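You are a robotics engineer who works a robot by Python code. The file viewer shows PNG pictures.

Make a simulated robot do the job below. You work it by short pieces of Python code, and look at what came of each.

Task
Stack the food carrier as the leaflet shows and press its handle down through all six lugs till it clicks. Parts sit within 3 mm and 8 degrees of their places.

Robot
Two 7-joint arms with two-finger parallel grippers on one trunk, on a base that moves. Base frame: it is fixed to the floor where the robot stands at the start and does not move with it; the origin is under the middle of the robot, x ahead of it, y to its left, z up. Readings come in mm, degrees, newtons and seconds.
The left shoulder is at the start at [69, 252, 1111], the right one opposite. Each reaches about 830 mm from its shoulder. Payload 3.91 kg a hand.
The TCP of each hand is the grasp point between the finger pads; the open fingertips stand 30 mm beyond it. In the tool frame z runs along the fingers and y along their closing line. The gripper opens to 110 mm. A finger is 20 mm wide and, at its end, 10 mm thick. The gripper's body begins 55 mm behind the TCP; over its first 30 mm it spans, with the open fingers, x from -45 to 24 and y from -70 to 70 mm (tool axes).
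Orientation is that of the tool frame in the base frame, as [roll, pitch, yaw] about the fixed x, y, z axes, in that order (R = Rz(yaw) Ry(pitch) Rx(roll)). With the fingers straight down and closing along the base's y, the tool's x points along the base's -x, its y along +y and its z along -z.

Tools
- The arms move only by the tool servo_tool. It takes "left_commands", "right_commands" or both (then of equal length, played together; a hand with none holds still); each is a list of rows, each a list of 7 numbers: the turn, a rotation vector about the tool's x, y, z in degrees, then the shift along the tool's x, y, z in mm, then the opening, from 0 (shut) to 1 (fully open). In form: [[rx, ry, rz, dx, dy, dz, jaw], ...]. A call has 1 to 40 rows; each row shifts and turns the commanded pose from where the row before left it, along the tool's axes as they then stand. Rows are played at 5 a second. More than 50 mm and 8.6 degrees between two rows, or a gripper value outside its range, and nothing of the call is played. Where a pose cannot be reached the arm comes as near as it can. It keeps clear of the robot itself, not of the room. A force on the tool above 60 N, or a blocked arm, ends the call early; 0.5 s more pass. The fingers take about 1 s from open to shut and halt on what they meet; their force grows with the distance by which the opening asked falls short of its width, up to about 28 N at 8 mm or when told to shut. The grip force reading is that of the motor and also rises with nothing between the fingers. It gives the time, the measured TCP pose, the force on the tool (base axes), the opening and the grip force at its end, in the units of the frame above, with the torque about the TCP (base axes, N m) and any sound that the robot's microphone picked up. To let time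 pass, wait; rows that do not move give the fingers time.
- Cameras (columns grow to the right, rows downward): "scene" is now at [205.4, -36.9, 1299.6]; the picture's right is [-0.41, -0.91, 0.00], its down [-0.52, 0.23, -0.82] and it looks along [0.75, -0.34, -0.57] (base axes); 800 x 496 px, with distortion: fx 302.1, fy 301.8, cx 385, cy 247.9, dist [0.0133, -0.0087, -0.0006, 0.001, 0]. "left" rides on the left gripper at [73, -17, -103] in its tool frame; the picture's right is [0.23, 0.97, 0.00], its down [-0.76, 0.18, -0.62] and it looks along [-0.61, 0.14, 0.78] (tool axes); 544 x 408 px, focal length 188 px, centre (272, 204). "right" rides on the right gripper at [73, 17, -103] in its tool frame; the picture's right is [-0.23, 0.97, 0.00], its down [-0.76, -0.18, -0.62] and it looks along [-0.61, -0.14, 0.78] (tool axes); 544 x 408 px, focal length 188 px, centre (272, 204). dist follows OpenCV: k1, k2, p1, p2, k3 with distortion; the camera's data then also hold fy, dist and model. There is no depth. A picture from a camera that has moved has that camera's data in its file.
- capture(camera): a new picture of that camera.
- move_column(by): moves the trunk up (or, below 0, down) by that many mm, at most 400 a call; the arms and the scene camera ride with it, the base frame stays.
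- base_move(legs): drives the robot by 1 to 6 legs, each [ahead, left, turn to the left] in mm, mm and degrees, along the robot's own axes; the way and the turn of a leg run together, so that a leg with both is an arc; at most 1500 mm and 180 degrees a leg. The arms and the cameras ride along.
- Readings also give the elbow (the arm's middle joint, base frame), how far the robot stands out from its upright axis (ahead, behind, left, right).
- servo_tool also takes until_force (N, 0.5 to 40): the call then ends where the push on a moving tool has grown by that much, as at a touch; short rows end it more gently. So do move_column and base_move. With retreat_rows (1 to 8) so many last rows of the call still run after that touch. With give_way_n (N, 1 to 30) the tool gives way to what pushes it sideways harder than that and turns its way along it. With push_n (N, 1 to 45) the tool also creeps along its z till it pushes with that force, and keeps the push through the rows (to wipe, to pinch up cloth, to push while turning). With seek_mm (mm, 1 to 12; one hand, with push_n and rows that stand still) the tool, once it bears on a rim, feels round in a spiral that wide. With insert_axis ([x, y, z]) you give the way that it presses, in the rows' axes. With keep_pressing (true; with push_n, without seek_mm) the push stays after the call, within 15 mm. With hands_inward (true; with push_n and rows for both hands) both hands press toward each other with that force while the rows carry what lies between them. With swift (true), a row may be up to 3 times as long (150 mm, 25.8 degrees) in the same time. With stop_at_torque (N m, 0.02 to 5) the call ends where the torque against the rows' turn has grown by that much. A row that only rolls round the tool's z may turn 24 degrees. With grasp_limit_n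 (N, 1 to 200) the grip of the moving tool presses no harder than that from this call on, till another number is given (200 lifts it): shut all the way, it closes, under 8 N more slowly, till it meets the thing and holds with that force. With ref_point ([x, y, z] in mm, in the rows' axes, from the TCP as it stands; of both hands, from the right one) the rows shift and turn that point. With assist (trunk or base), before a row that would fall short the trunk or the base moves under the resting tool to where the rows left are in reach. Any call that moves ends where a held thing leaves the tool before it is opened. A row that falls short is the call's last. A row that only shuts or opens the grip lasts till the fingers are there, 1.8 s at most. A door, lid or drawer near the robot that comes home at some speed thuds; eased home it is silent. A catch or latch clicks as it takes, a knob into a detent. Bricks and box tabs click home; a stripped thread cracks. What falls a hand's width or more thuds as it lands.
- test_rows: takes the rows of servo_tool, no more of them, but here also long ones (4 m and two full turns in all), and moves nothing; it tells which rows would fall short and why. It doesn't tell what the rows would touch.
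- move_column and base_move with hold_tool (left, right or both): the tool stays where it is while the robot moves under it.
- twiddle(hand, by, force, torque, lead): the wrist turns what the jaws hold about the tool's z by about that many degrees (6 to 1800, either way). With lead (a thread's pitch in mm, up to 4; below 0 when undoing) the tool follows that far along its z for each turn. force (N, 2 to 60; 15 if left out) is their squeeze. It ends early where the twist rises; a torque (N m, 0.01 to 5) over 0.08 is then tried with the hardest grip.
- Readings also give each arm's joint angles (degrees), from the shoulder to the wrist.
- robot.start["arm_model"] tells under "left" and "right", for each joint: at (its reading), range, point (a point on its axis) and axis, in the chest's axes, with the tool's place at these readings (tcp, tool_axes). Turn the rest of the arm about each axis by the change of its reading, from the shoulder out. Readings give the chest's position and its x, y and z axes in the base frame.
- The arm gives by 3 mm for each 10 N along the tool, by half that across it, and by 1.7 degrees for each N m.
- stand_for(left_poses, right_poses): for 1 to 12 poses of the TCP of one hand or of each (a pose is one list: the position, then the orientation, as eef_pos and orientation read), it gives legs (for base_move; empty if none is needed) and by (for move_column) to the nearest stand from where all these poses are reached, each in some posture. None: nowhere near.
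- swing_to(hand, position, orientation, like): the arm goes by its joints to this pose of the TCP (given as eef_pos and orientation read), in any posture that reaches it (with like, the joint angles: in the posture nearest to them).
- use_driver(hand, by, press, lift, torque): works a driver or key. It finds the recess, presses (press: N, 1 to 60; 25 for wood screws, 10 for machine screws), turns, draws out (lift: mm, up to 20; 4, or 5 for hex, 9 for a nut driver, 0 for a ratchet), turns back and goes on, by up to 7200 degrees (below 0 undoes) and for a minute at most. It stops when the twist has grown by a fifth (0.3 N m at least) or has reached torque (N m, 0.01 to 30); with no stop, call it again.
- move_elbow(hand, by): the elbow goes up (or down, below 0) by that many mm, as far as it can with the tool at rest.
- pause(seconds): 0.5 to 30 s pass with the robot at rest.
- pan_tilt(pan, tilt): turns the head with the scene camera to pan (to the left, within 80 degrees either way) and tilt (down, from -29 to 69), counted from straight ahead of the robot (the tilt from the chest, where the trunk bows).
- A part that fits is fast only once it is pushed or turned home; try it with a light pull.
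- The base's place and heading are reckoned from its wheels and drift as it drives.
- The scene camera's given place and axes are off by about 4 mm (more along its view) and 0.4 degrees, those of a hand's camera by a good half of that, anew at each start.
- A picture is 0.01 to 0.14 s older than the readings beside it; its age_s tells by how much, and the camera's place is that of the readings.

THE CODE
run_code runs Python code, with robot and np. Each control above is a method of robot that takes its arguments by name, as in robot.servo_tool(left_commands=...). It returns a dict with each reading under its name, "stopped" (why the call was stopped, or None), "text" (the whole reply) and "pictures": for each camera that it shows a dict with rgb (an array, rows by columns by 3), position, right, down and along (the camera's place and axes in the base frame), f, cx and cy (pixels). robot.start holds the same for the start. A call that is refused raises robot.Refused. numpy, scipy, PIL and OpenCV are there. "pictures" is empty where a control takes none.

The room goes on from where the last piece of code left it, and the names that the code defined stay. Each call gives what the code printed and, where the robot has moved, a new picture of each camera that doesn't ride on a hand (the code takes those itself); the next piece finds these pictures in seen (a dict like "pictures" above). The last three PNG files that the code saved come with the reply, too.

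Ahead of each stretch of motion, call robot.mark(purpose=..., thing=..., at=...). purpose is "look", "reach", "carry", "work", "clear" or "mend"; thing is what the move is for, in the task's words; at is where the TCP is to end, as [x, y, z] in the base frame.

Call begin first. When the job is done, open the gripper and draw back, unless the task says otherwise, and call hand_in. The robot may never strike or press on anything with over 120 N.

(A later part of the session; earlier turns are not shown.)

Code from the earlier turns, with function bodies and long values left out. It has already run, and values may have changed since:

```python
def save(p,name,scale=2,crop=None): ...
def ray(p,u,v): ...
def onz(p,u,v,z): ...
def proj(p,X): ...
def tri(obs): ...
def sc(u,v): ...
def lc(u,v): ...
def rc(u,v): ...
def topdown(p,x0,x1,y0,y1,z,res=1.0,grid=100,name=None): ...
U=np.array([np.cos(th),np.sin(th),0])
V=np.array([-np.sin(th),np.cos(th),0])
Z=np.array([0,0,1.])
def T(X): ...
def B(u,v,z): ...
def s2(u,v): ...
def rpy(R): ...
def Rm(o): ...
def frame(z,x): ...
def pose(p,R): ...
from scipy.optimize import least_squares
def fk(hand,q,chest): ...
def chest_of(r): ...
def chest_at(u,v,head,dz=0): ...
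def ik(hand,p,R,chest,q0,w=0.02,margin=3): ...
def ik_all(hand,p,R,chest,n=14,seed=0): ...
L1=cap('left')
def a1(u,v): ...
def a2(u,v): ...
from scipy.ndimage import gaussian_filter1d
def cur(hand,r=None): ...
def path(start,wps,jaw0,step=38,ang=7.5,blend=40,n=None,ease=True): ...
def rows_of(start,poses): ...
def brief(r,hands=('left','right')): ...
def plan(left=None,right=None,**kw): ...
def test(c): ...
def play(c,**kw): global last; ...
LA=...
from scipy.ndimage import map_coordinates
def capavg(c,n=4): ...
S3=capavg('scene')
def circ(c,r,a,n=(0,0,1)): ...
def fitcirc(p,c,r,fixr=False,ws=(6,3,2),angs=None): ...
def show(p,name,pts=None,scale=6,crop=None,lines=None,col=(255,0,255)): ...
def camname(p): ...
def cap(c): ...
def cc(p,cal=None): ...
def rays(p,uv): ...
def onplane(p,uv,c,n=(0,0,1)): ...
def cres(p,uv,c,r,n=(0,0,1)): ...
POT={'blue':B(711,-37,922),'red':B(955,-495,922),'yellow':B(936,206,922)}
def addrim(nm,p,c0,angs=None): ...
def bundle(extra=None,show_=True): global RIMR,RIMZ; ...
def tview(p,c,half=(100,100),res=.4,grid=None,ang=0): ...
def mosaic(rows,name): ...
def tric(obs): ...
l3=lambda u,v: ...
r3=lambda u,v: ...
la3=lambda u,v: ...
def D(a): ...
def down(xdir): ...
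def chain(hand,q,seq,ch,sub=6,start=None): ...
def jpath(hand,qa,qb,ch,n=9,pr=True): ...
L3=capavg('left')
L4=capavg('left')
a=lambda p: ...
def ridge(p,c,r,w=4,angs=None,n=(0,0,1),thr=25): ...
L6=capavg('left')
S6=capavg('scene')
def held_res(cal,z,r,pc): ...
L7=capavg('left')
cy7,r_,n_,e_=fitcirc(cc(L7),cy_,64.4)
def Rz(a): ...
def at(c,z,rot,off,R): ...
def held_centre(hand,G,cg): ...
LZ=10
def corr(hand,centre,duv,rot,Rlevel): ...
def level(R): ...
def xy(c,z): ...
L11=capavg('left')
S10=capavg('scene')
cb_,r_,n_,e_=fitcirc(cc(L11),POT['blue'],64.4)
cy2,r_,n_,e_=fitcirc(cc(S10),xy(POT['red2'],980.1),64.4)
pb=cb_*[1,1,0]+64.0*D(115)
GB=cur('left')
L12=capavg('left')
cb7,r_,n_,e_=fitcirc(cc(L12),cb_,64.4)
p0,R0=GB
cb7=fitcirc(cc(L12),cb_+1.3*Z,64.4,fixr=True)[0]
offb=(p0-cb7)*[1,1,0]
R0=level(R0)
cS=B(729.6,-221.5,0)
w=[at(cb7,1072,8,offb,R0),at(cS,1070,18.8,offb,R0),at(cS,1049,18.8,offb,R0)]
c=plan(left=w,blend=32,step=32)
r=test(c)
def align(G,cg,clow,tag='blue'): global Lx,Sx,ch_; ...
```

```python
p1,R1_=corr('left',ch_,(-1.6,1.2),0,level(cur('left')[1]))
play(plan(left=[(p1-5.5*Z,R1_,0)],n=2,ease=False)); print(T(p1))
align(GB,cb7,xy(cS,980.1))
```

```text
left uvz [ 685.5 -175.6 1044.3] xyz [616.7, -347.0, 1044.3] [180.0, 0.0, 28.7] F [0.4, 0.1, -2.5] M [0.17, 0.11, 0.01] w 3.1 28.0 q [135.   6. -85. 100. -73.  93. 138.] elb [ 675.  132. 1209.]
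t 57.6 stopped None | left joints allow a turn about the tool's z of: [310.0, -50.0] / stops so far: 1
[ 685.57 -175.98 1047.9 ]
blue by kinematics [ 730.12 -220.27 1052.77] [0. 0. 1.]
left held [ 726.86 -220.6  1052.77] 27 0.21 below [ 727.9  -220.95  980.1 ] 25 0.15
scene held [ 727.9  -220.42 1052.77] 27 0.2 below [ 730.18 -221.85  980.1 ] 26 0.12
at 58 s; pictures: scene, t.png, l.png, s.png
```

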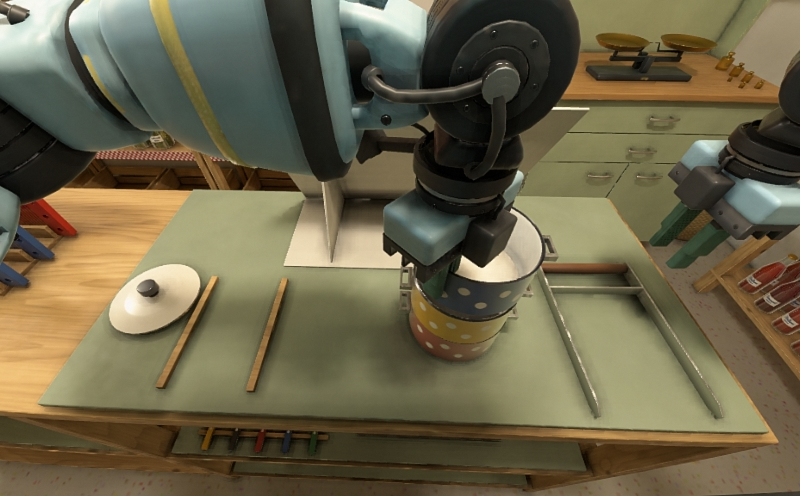

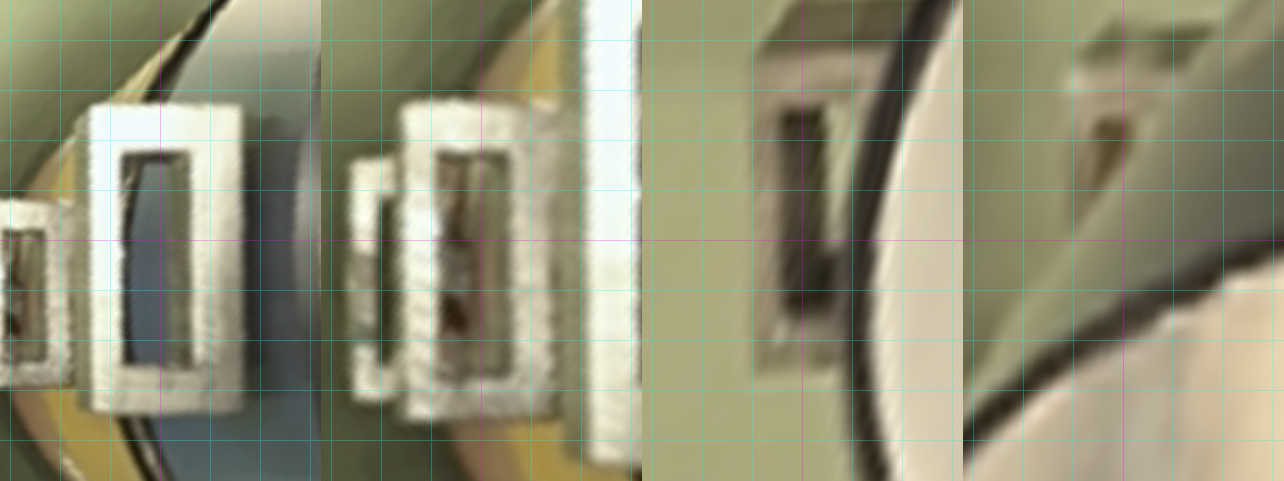

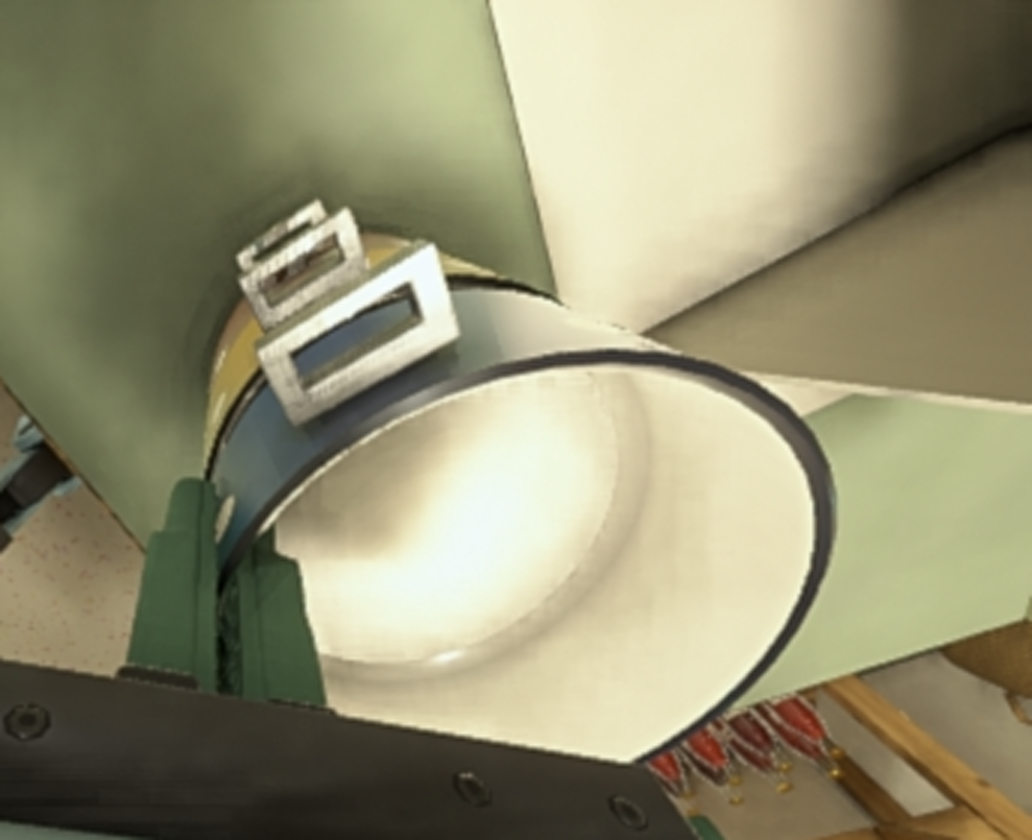

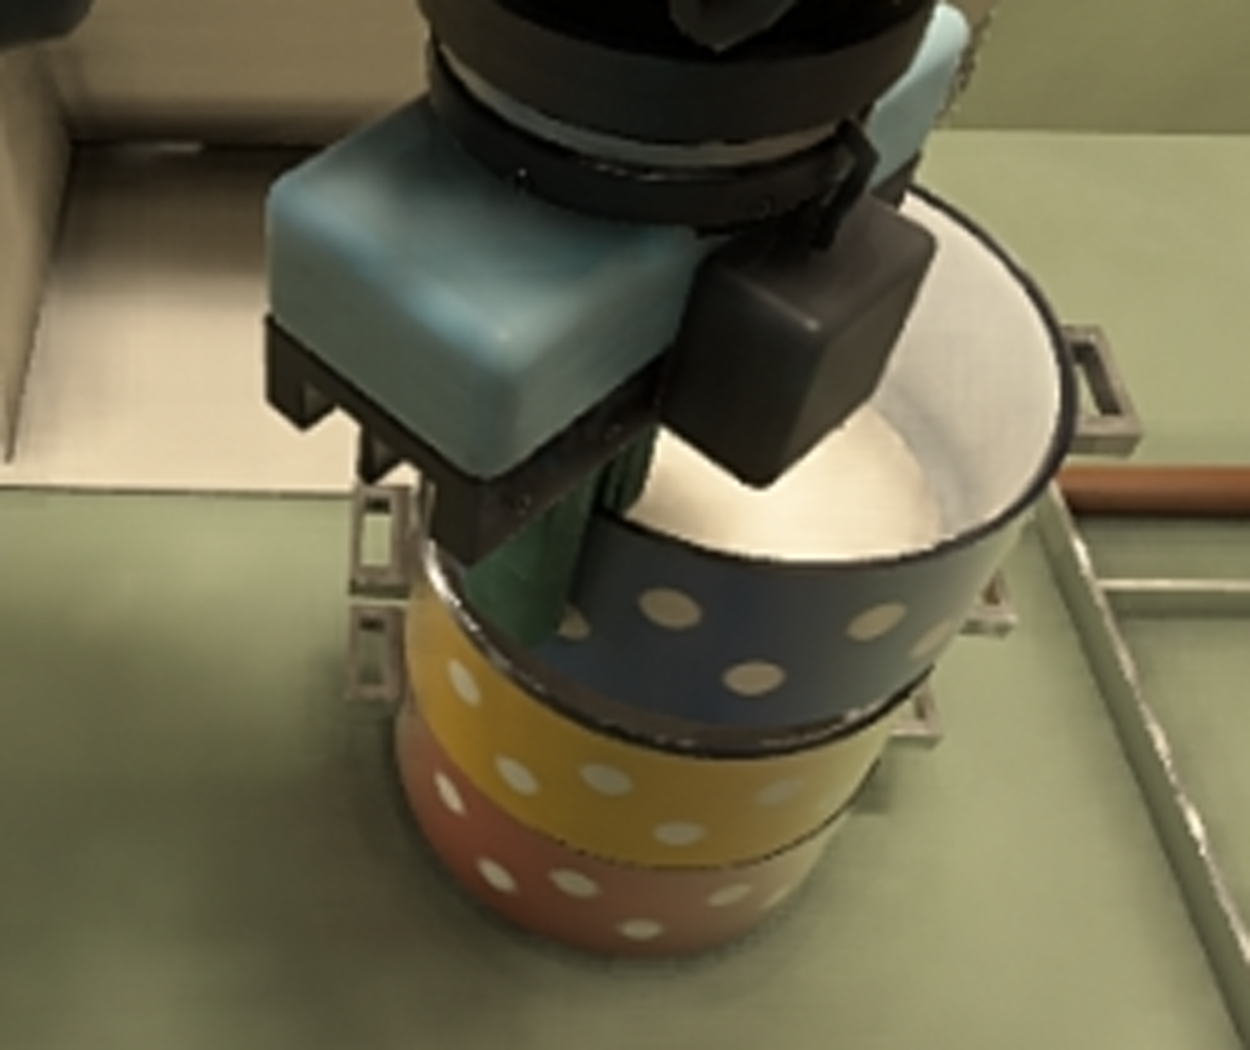

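```python
R=cur('left')[1]; d=R.T@(0.6*U-0.4*V)
play({'left_commands':[[0,0,0,float(d[0]),float(d[1]),2.5,0]]+[[0,0,0,0,0,2.5,0]]*8},until_force=4)
align(GB,cb7,xy(cS,980.1))
```

```text
left uvz [ 685.8 -175.9 1032.6] xyz [616.9, -347.4, 1032.6] [179.8, 0.0, 28.7] F [0.0, 0.1, -2.0] M [0.12, 0.0, -0.01] w 3.1 27.8 q [134.   6. -86. 101. -74.  92. 138.] elb [ 680.  133. 1201.]
t 59.4 stopped stopped in row 6 (left hand): the force on the tool changed by as much as was asked; the commanded pose now lies on the row's line, as far along as the tool got | left joints allow a turn about the tool's z of: [310.0, -50.0] / stops so far: 1 / stopped in row 6 (left hand): the force on the tool changed by as much as was asked; the commanded pose now lies on the row's line, as far along as the tool got
blue by kinematics [ 730.39 -220.58 1041.29] [0. 0. 1.]
left held [ 729.7  -220.93 1041.29] 33 0.18 below [ 729.86 -221.01  980.1 ] 20 0.17
scene held [ 728.51 -220.27 1041.29] 28 0.19 below [ 730.18 -221.75  980.1 ] 24 0.1
at 59 s; pictures: scene, t.png, l.png, s.png
```

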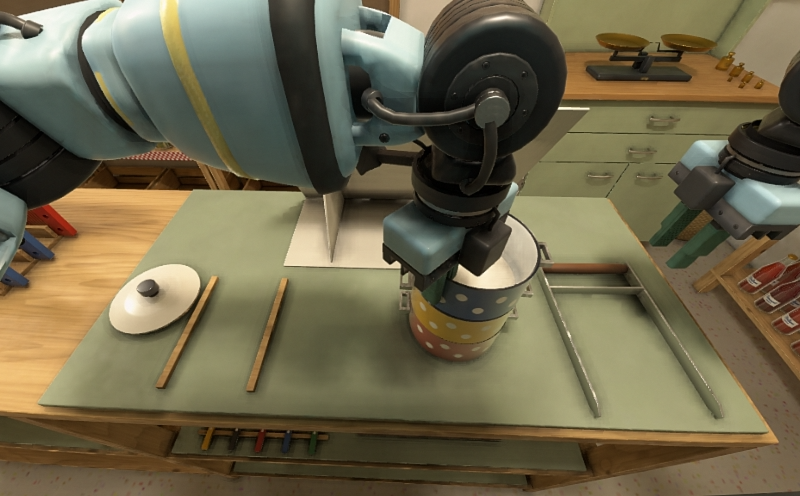

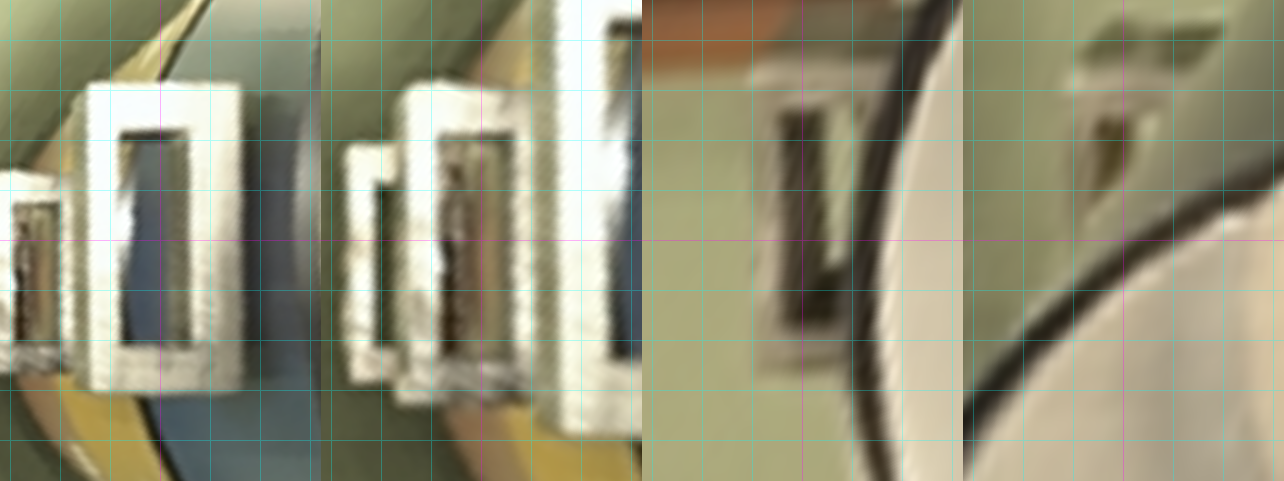

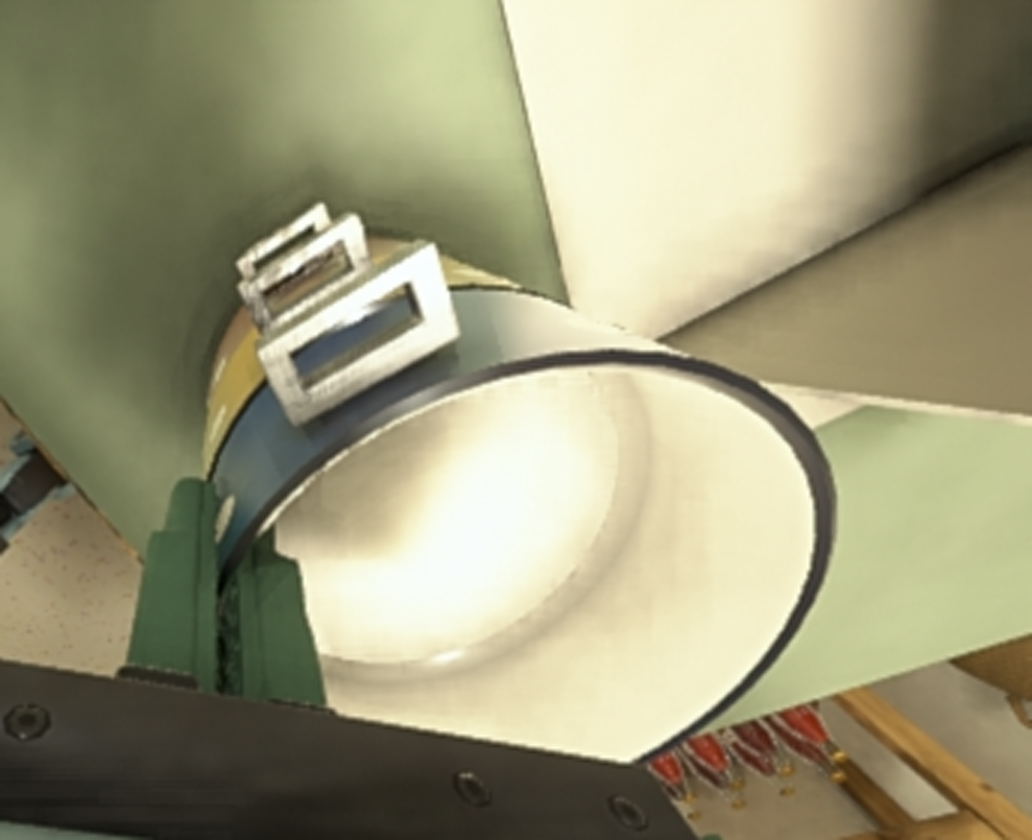

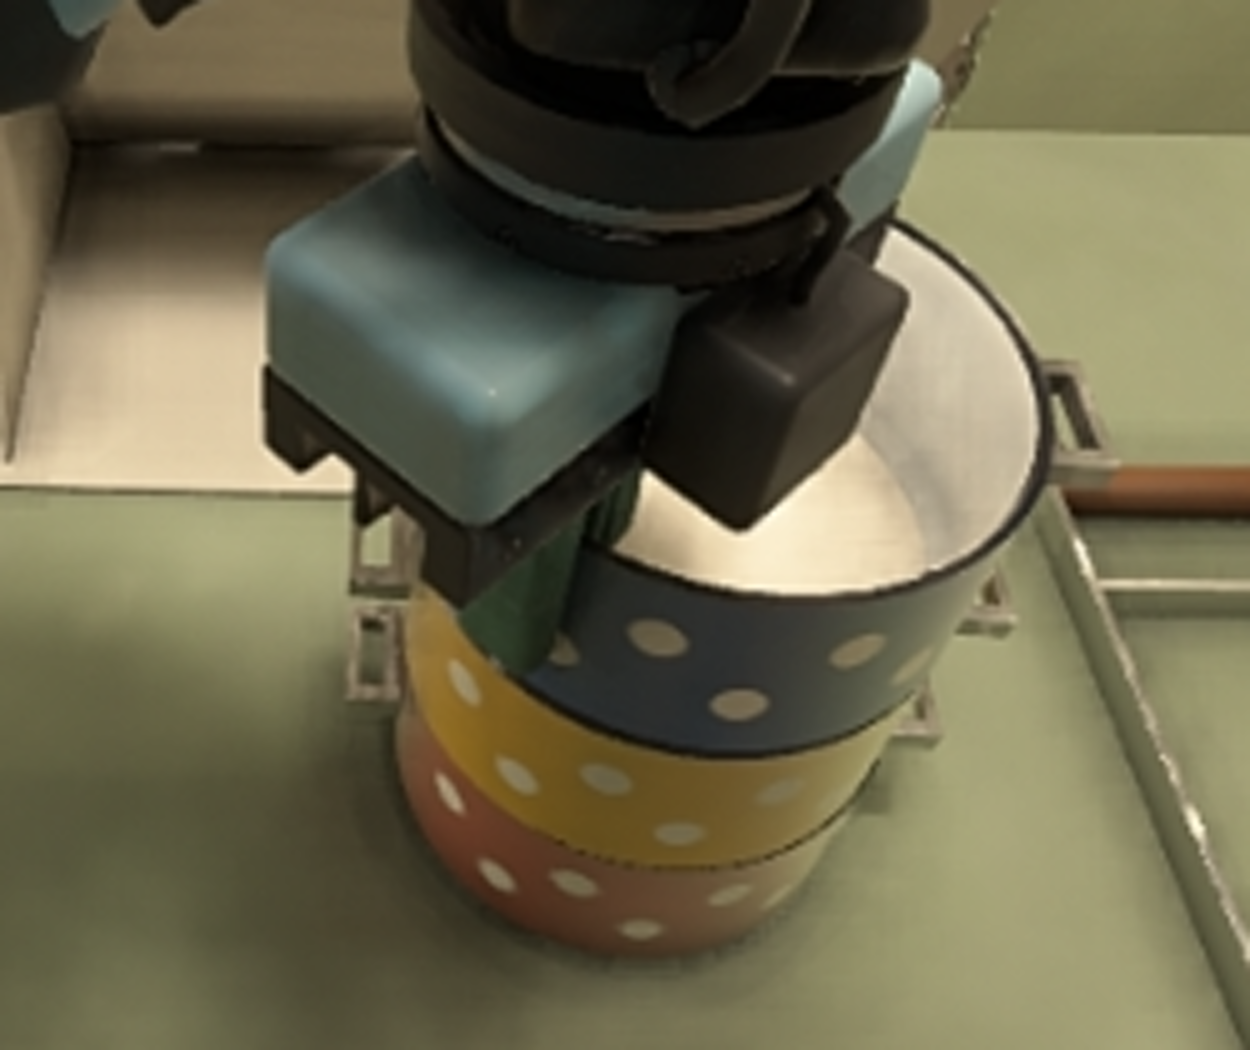

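```python
play({'left_commands':[[0,0,0,0,0,1.2,0]]*2+[[0,0,0,0,0,0,0]]*2})
align(GB,cb7,xy(cS,980.1))
```

```text
left uvz [ 686.1 -175.8 1032.3] xyz [617.2, -347.4, 1032.3] [179.8, -0.1, 28.8] F [-0.8, -0.6, 2.4] M [0.14, -0.07, -0.02] w 3.1 27.5 q [134.   6. -86. 101. -74.  92. 138.] elb [ 680.  130. 1202.]
t 60.3 stopped None | left joints allow a turn about the tool's z of: [310.0, -50.0] / stops so far: 1
blue by kinematics [ 730.75 -220.43 1041.  ] [0. 0. 1.]
left held [ 727.99 -220.7  1041.  ] 33 0.15 below [ 728.33 -220.85  980.1 ] 18 0.14
scene held [ 728.85 -220.39 1041.  ] 29 0.19 below [ 730.32 -221.92  980.1 ] 28 0.12
at 60 s; pictures: scene, t.png, l.png, s.png
```

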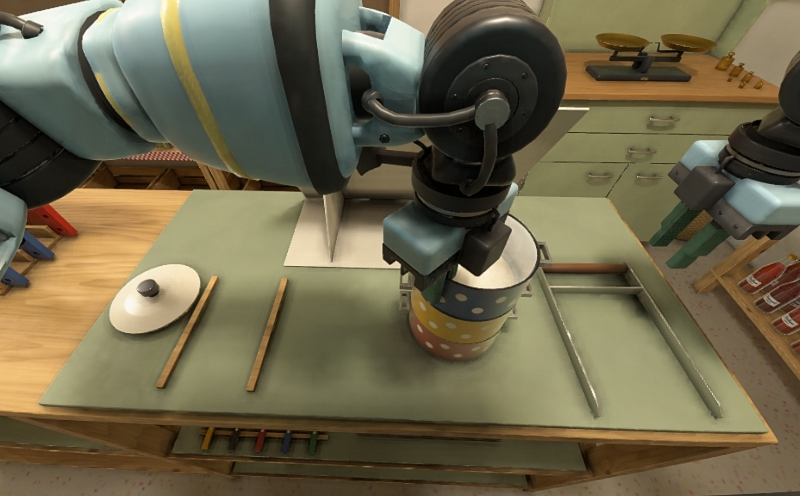

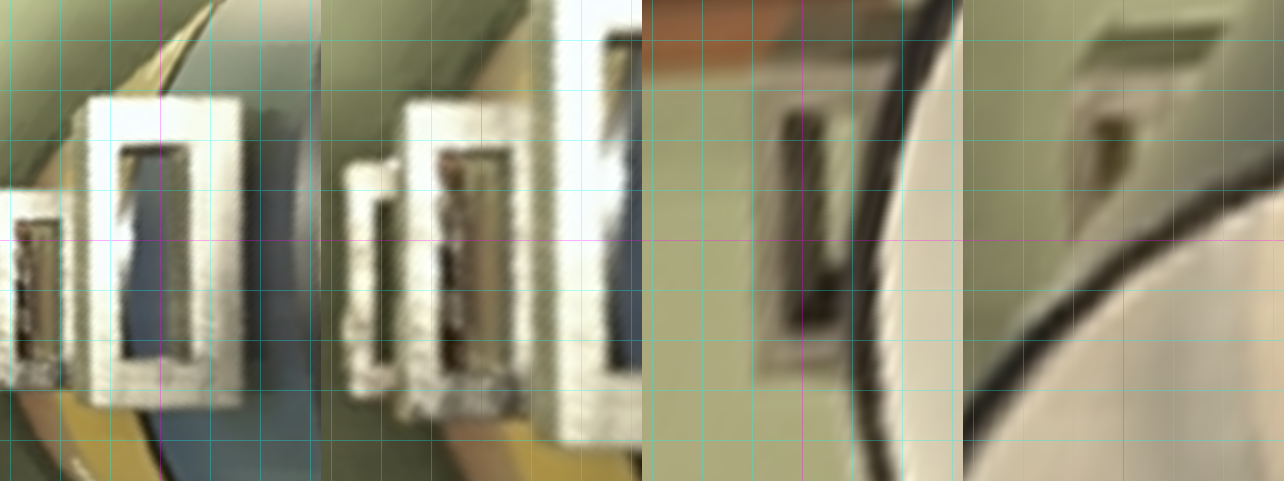

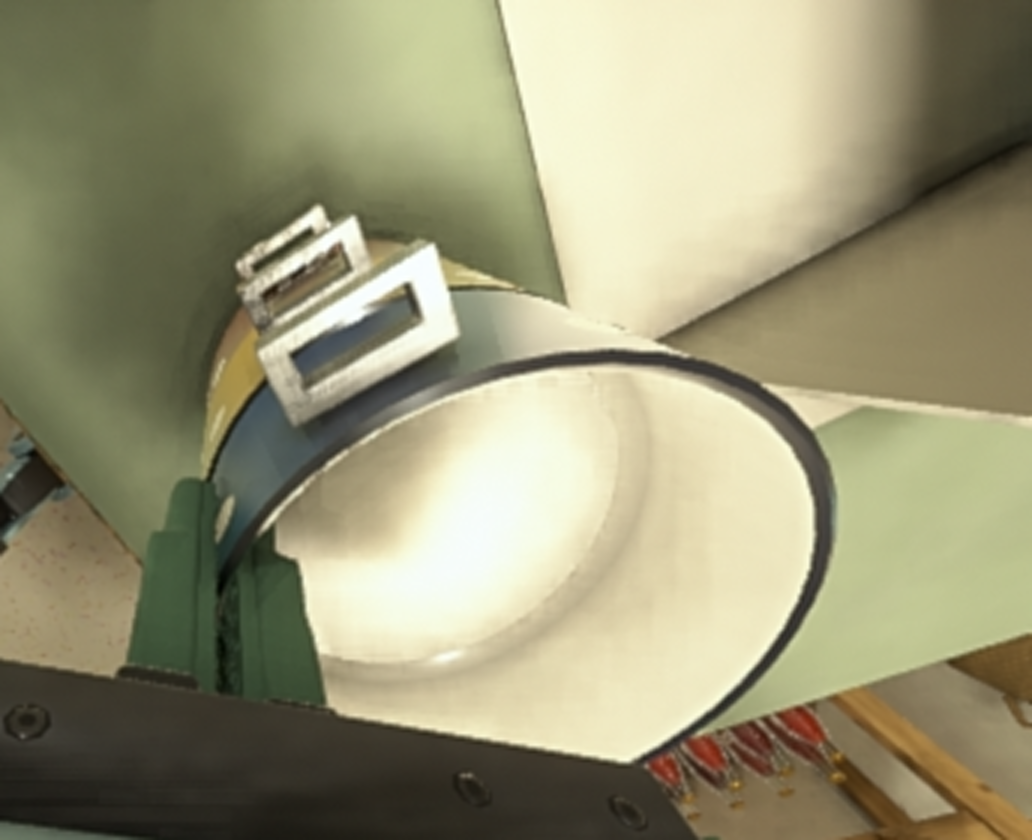

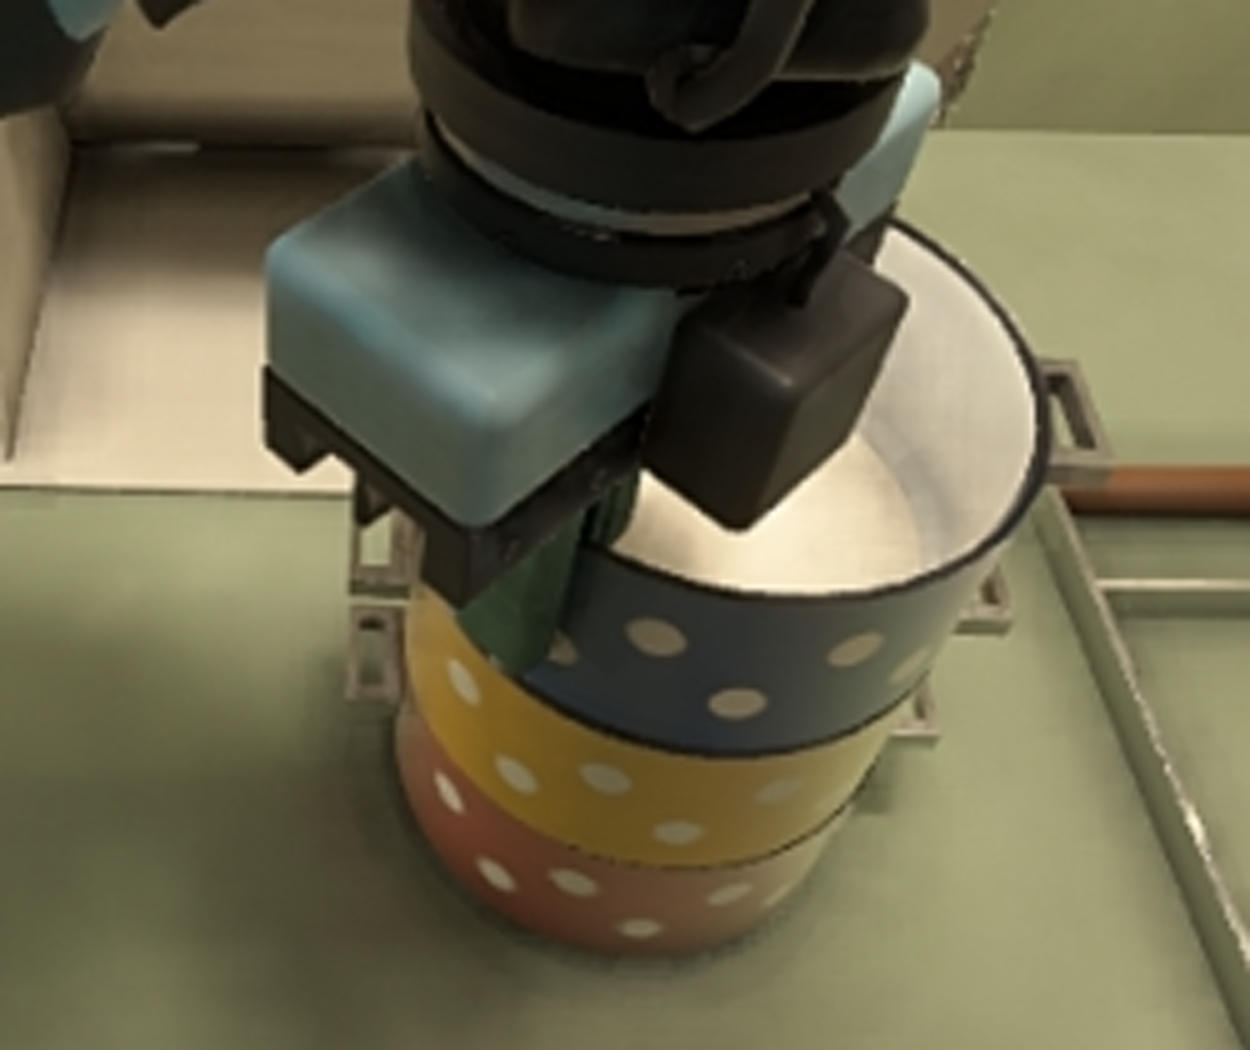

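```python
def edgefit(p,c,r,sign,w=3,angs=None,chan=lambda im:im.astype(float).sum(2)/3,thr=6):
    g=chan(p['rgb']); out=[]
    for a in (np.arange(0,360,6.) if angs is None else angs):
        q=proj(p,circ(c,r,[a-1,a,a+1])); t=q[2]-q[0]; t/=np.linalg.norm(t); nn=np.array([t[1],-t[0]])
        if nn@(q[1]-proj(p,c)[0])<0: nn=-nn
        s=np.arange(-w,w+.01,.1); xy_=q[1]+s[:,None]*nn
        if xy_.min()<1 or xy_[:,0].max()>g.shape[1]-2 or xy_[:,1].max()>g.shape[0]-2: continue
        pr=gaussian_filter1d(map_coordinates(g,[xy_[:,1],xy_[:,0]],order=1),6,order=1,mode='nearest')*10*sign
        i=np.argmax(pr)
        if 2<i<len(s)-3 and pr[i]>thr: out.append(xy_[i])
    return np.array(out).reshape(-1,2)
lid=np.r_[B(757,250,866),65.5]; views=[L3,L4,L6,L7,S6,S3,L1,LA]
blue_ch=lambda im:im[...,2].astype(float)
for w in (6,3,2):
    E=[edgefit(cc(p),lid[:3],lid[3],-1,w,chan=blue_ch) for p in views]
    s=least_squares(lambda x:np.concatenate([cres(cc(p),e,x[:3],x[3]) for p,e in zip(views,E)]),lid,loss='cauchy',f_scale=.4); lid=s.x
print('lid edge',T(lid[:3]),lid[3],np.median(abs(s.fun)))
ims=[]
for p in (L4,L6,L7,S6):
    q=proj(cc(p),xy(lid,885))[0]; k=30 if p is not S6 else 15; cr=[int(q[0])-k,int(q[1])-k,int(q[0])+k,int(q[1])+k]
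    ims.append(show(cc(p),None,scale=12 if k==30 else 24,crop=cr,lines=[circ(xy(lid,z),12,np.arange(0,361,10)) for z in (895,)]+[[xy(lid,866),xy(lid,895)]]))
mosaic([ims[:2],ims[2:]],'t.png')
```

```text
lid edge [755.58 248.96 870.02] 65.49291920584167 0.320277538108246
at 60 s; pictures: t.png
```

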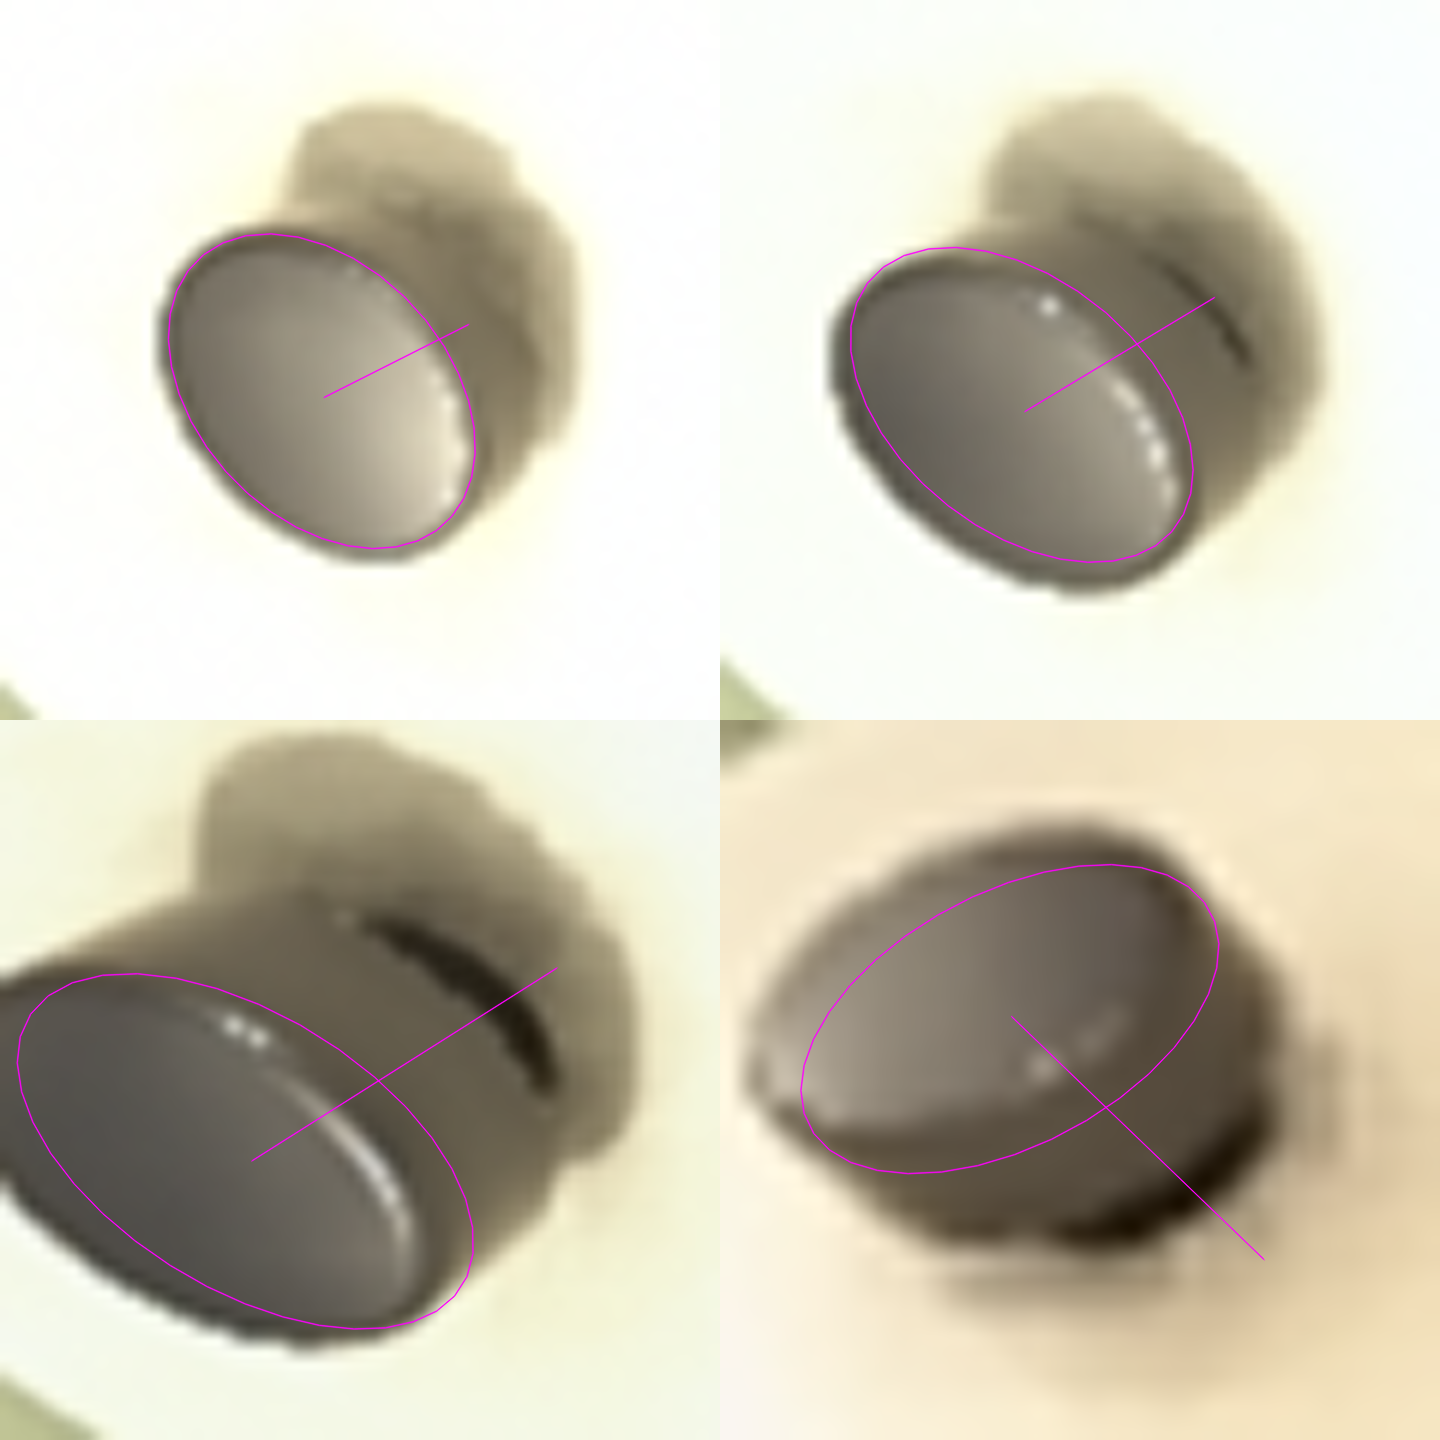

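```python
p0,R0=cur('left'); R0=level(R0)
pl=lid[:3]*[1,1,0]
robot.mark(purpose='clear',thing='blue pot',at=(p0+62*Z).tolist())
play({'left_commands':[[0,0,0,0,0,0,.25]]})
robot.mark(purpose='reach',thing='lid',at=(pl+911*Z).tolist())
c=plan(left=[(p0+70*Z,R0,.25),(B(715,-30,1095),down(48),.35),(pl+1010*Z-15*V,down(55),.45),(pl+955*Z,down(55),.45)],blend=45); r=test(c); assert 'every row' in r['text']
play(c)
L13=capavg('left');S11=capavg('scene')
for z in (1036,1038,1040,1042):
    cb2,r_,n_,e_=fitcirc(cc(S11),xy(cS,z),64.4); print('blue',T(cb2),r_,n_,e_)
save(L13,'l.png',2,(0,0,544,300)); save(S11,'s.png',6,(380,190,570,370))
```

```text
left uvz [ 686.3 -175.7 1032.5] xyz [617.4, -347.3, 1032.5] [179.9, 0.0, 28.7] F [0.1, 0.3, 0.0] M [0.0, 0.0, 0.04] w 27.9 0.1 q [134.   6. -86. 101. -74.  92. 138.] elb [ 679.  133. 1201.]
t 61.3 stopped None | left joints allow a turn about the tool's z of: [310.0, -50.0] / stops so far: 1
17 rows: every row is in reach
left uvz [754.3 249.  949.7] xyz [793.0, 45.3, 949.7] [179.9, 0.1, 40.1] F [0.0, 0.3, -0.3] M [-0.02, 0.0, 0.03] w 49.1 0.1 q [120.  68. -87. 110. -88.  94.  94.] elb [ 496.  422. 1120.]
t 65.1 stopped None | left joints allow a turn about the tool's z of: [260.0, -70.0] / stops so far: 1
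blue [ 733.01 -222.69 1036.  ] 65.17251708001317 44 0.19938208441416805
blue [ 731.14 -221.92 1038.  ] 64.6620253344315 44 0.18622405906755546
blue [ 729.26 -221.16 1040.  ] 64.13653240778923 44 0.19468837580472353
blue [ 727.4 -220.4 1042. ] 63.627288039122405 44 0.1963969293739325
at 65 s; pictures: scene, l.png, s.png
```

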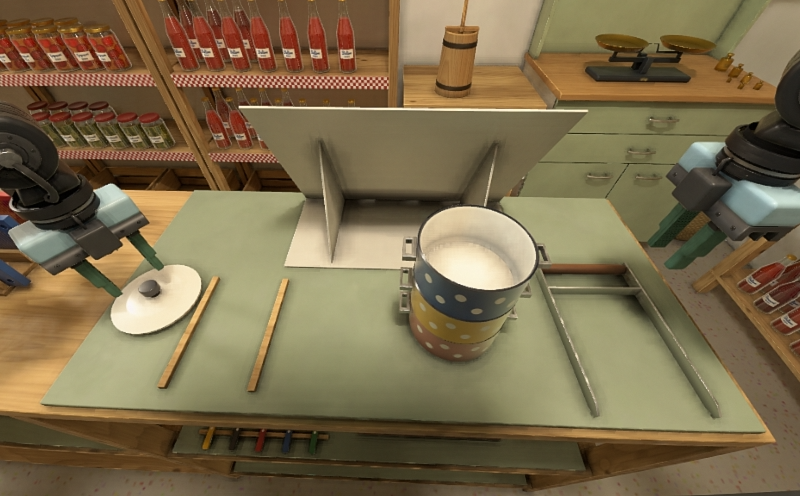

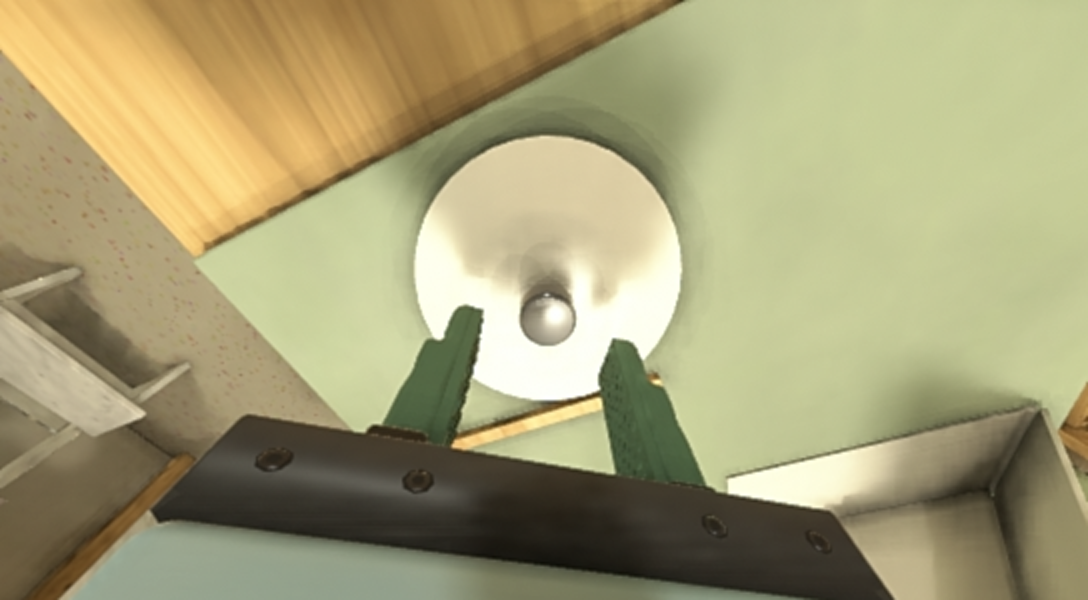

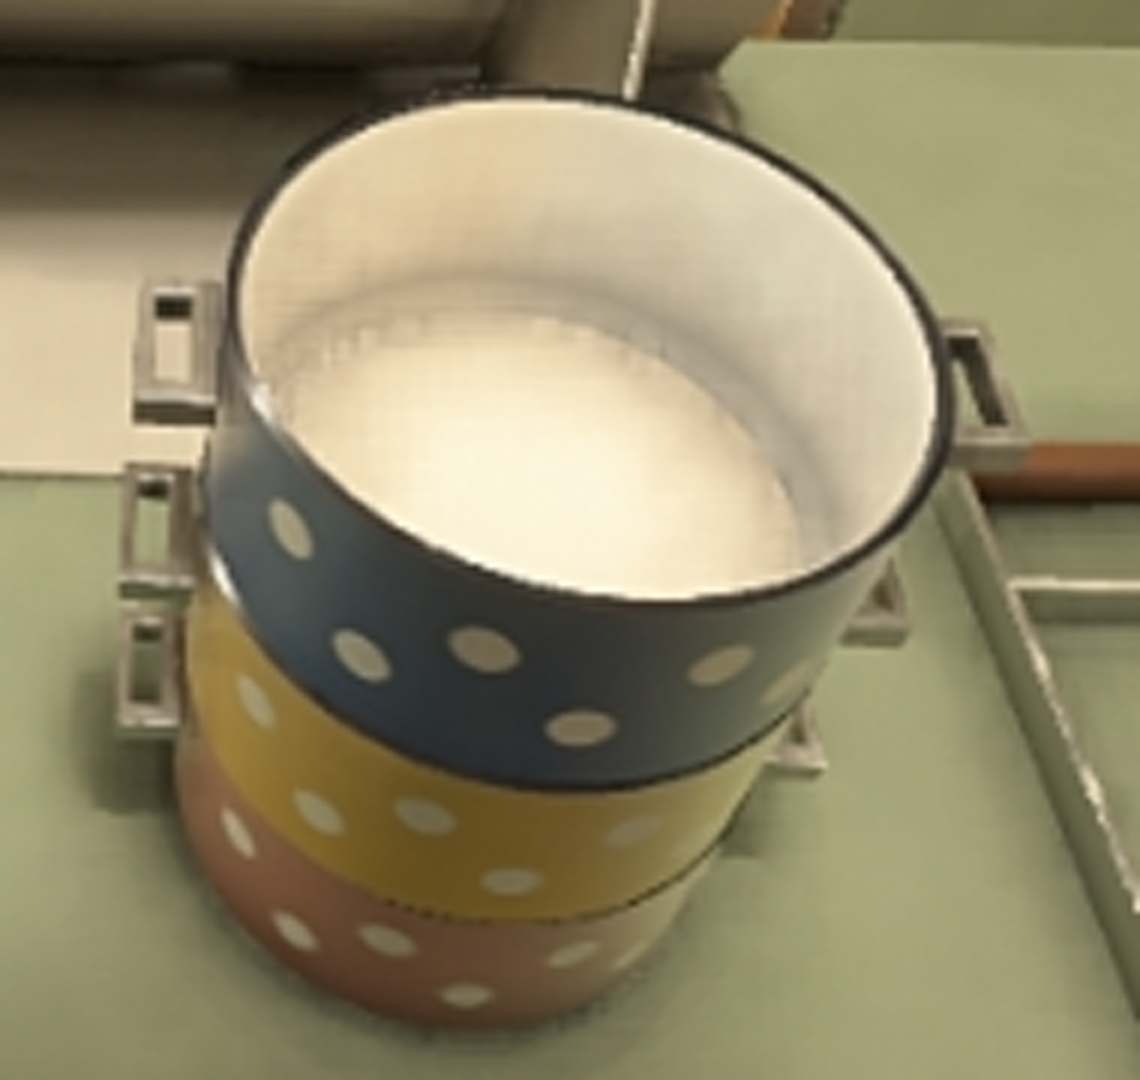

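```python
def lidfit(p,c,r=65.5,ws=(5,2.5),angs=None,sign=-1):
    c=np.array(c,float)
    for w in ws:
        e=edgefit(cc(p),c,r,sign,w,angs,chan=blue_ch)
        s=least_squares(lambda x:cres(cc(p),e,np.r_[x[:2],c[2]],x[2]),np.r_[c[:2],r],loss='cauchy',f_scale=.3); c[:2]=s.x[:2]; r=s.x[2]
    return c,r,len(e),np.median(abs(s.fun))
cl,rl,n_,e_=lidfit(L13,lid[:3]); print(T(cl),rl,n_,e_)
robot.mark(purpose='reach',thing='lid',at=xy(cl,912).tolist())
c=plan(left=[(xy(cl,912.5),down(55),.4)],n=4)
c['left_commands']+= [[0,0,0,0,0,0,0.0]]
play(c); GL=cur('left')
L14=capavg('left'); save(L14,'l.png',2,(0,0,544,300))
cl7,rl,n_,e_=lidfit(L14,cl); print(T(cl7),rl,n_,e_)
```

```text
[755.07 248.25 870.02] 65.39327396744481 53 0.08381553539578007
left uvz [757.3 247.5 915.4] xyz [795.6, 43.1, 915.4] [-179.8, -0.1, 39.9] F [0.0, 0.4, 0.3] M [0.03, -0.06, -0.03] w 24.5 28.0 q [116.  68. -88. 109. -91.  90.  94.] elb [ 498.  420. 1108.]
t 66.7 stopped None | left joints allow a turn about the tool's z of: [260.0, -70.0] / stops so far: 1
[755.67 246.99 870.02] 65.65852598478544 52 0.0992720252854821
at 67 s; pictures: scene, l.png
```

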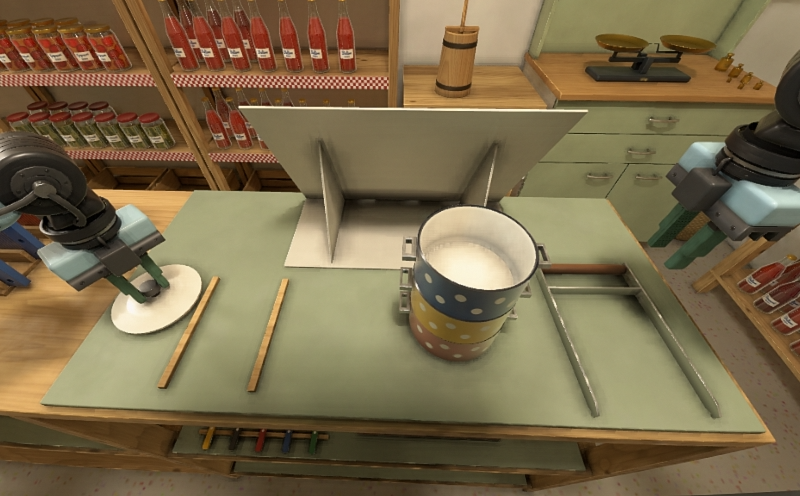

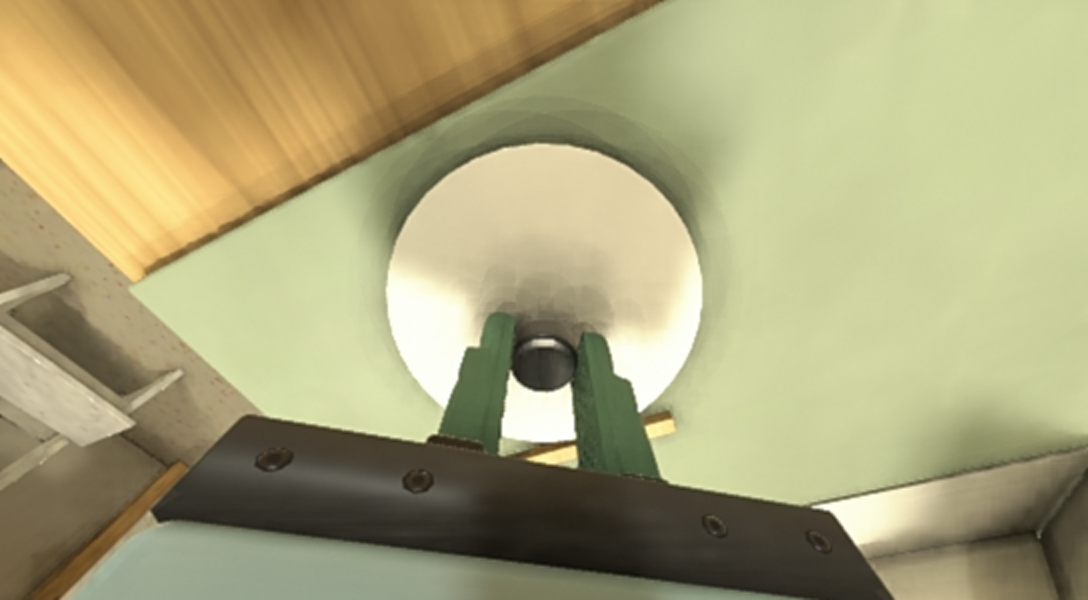

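```python
p0,R0=GL; offl=(p0-cl7)*[1,1,0]; R0=level(R0)
cS=B(730.0,-221.5,0)
w=[at(cl7,975,0,offl,R0),at(B(735,10,0),1128,-5,offl,R0),at(cS,1128,-10,offl,R0),at(cS,1107,-10,offl,R0)]
robot.mark(purpose='carry',thing='lid',at=(w[-1][0]-18*Z).tolist())
c=plan(left=w,blend=60,step=36); r=test(c); assert 'every row' in r['text']
play(c); print(T(w[-1][0]))
Lx=capavg('left');Sx=capavg('scene'); save(Lx,'l.png',3,(130,0,420,280)); save(Sx,'s.png',6,(380,150,580,370))
chl,nh=held_centre('left',GL,cl7); print('lid by kinematics',T(chl),T(nh))
```

```text
19 rows: every row is in reach
left uvz [ 731.7 -222.5 1106.8] xyz [649.2, -404.3, 1106.8] [179.8, -0.4, 30.0] F [-1.0, -0.3, -1.2] M [0.03, 0.02, -0.02] w 24.5 28.2 q [142.  -4. -85.  77. -68.  98. 127.] elb [ 664.   73. 1244.]
t 71.0 stopped None | left joints allow a turn about the tool's z of: [300.0, -50.0] / stops so far: 1
[ 731.74 -221.24 1107.  ]
lid by kinematics [ 730.38 -222.81 1061.41] [-0.01  0.    1.  ]
at 71 s; pictures: scene, l.png, s.png
```

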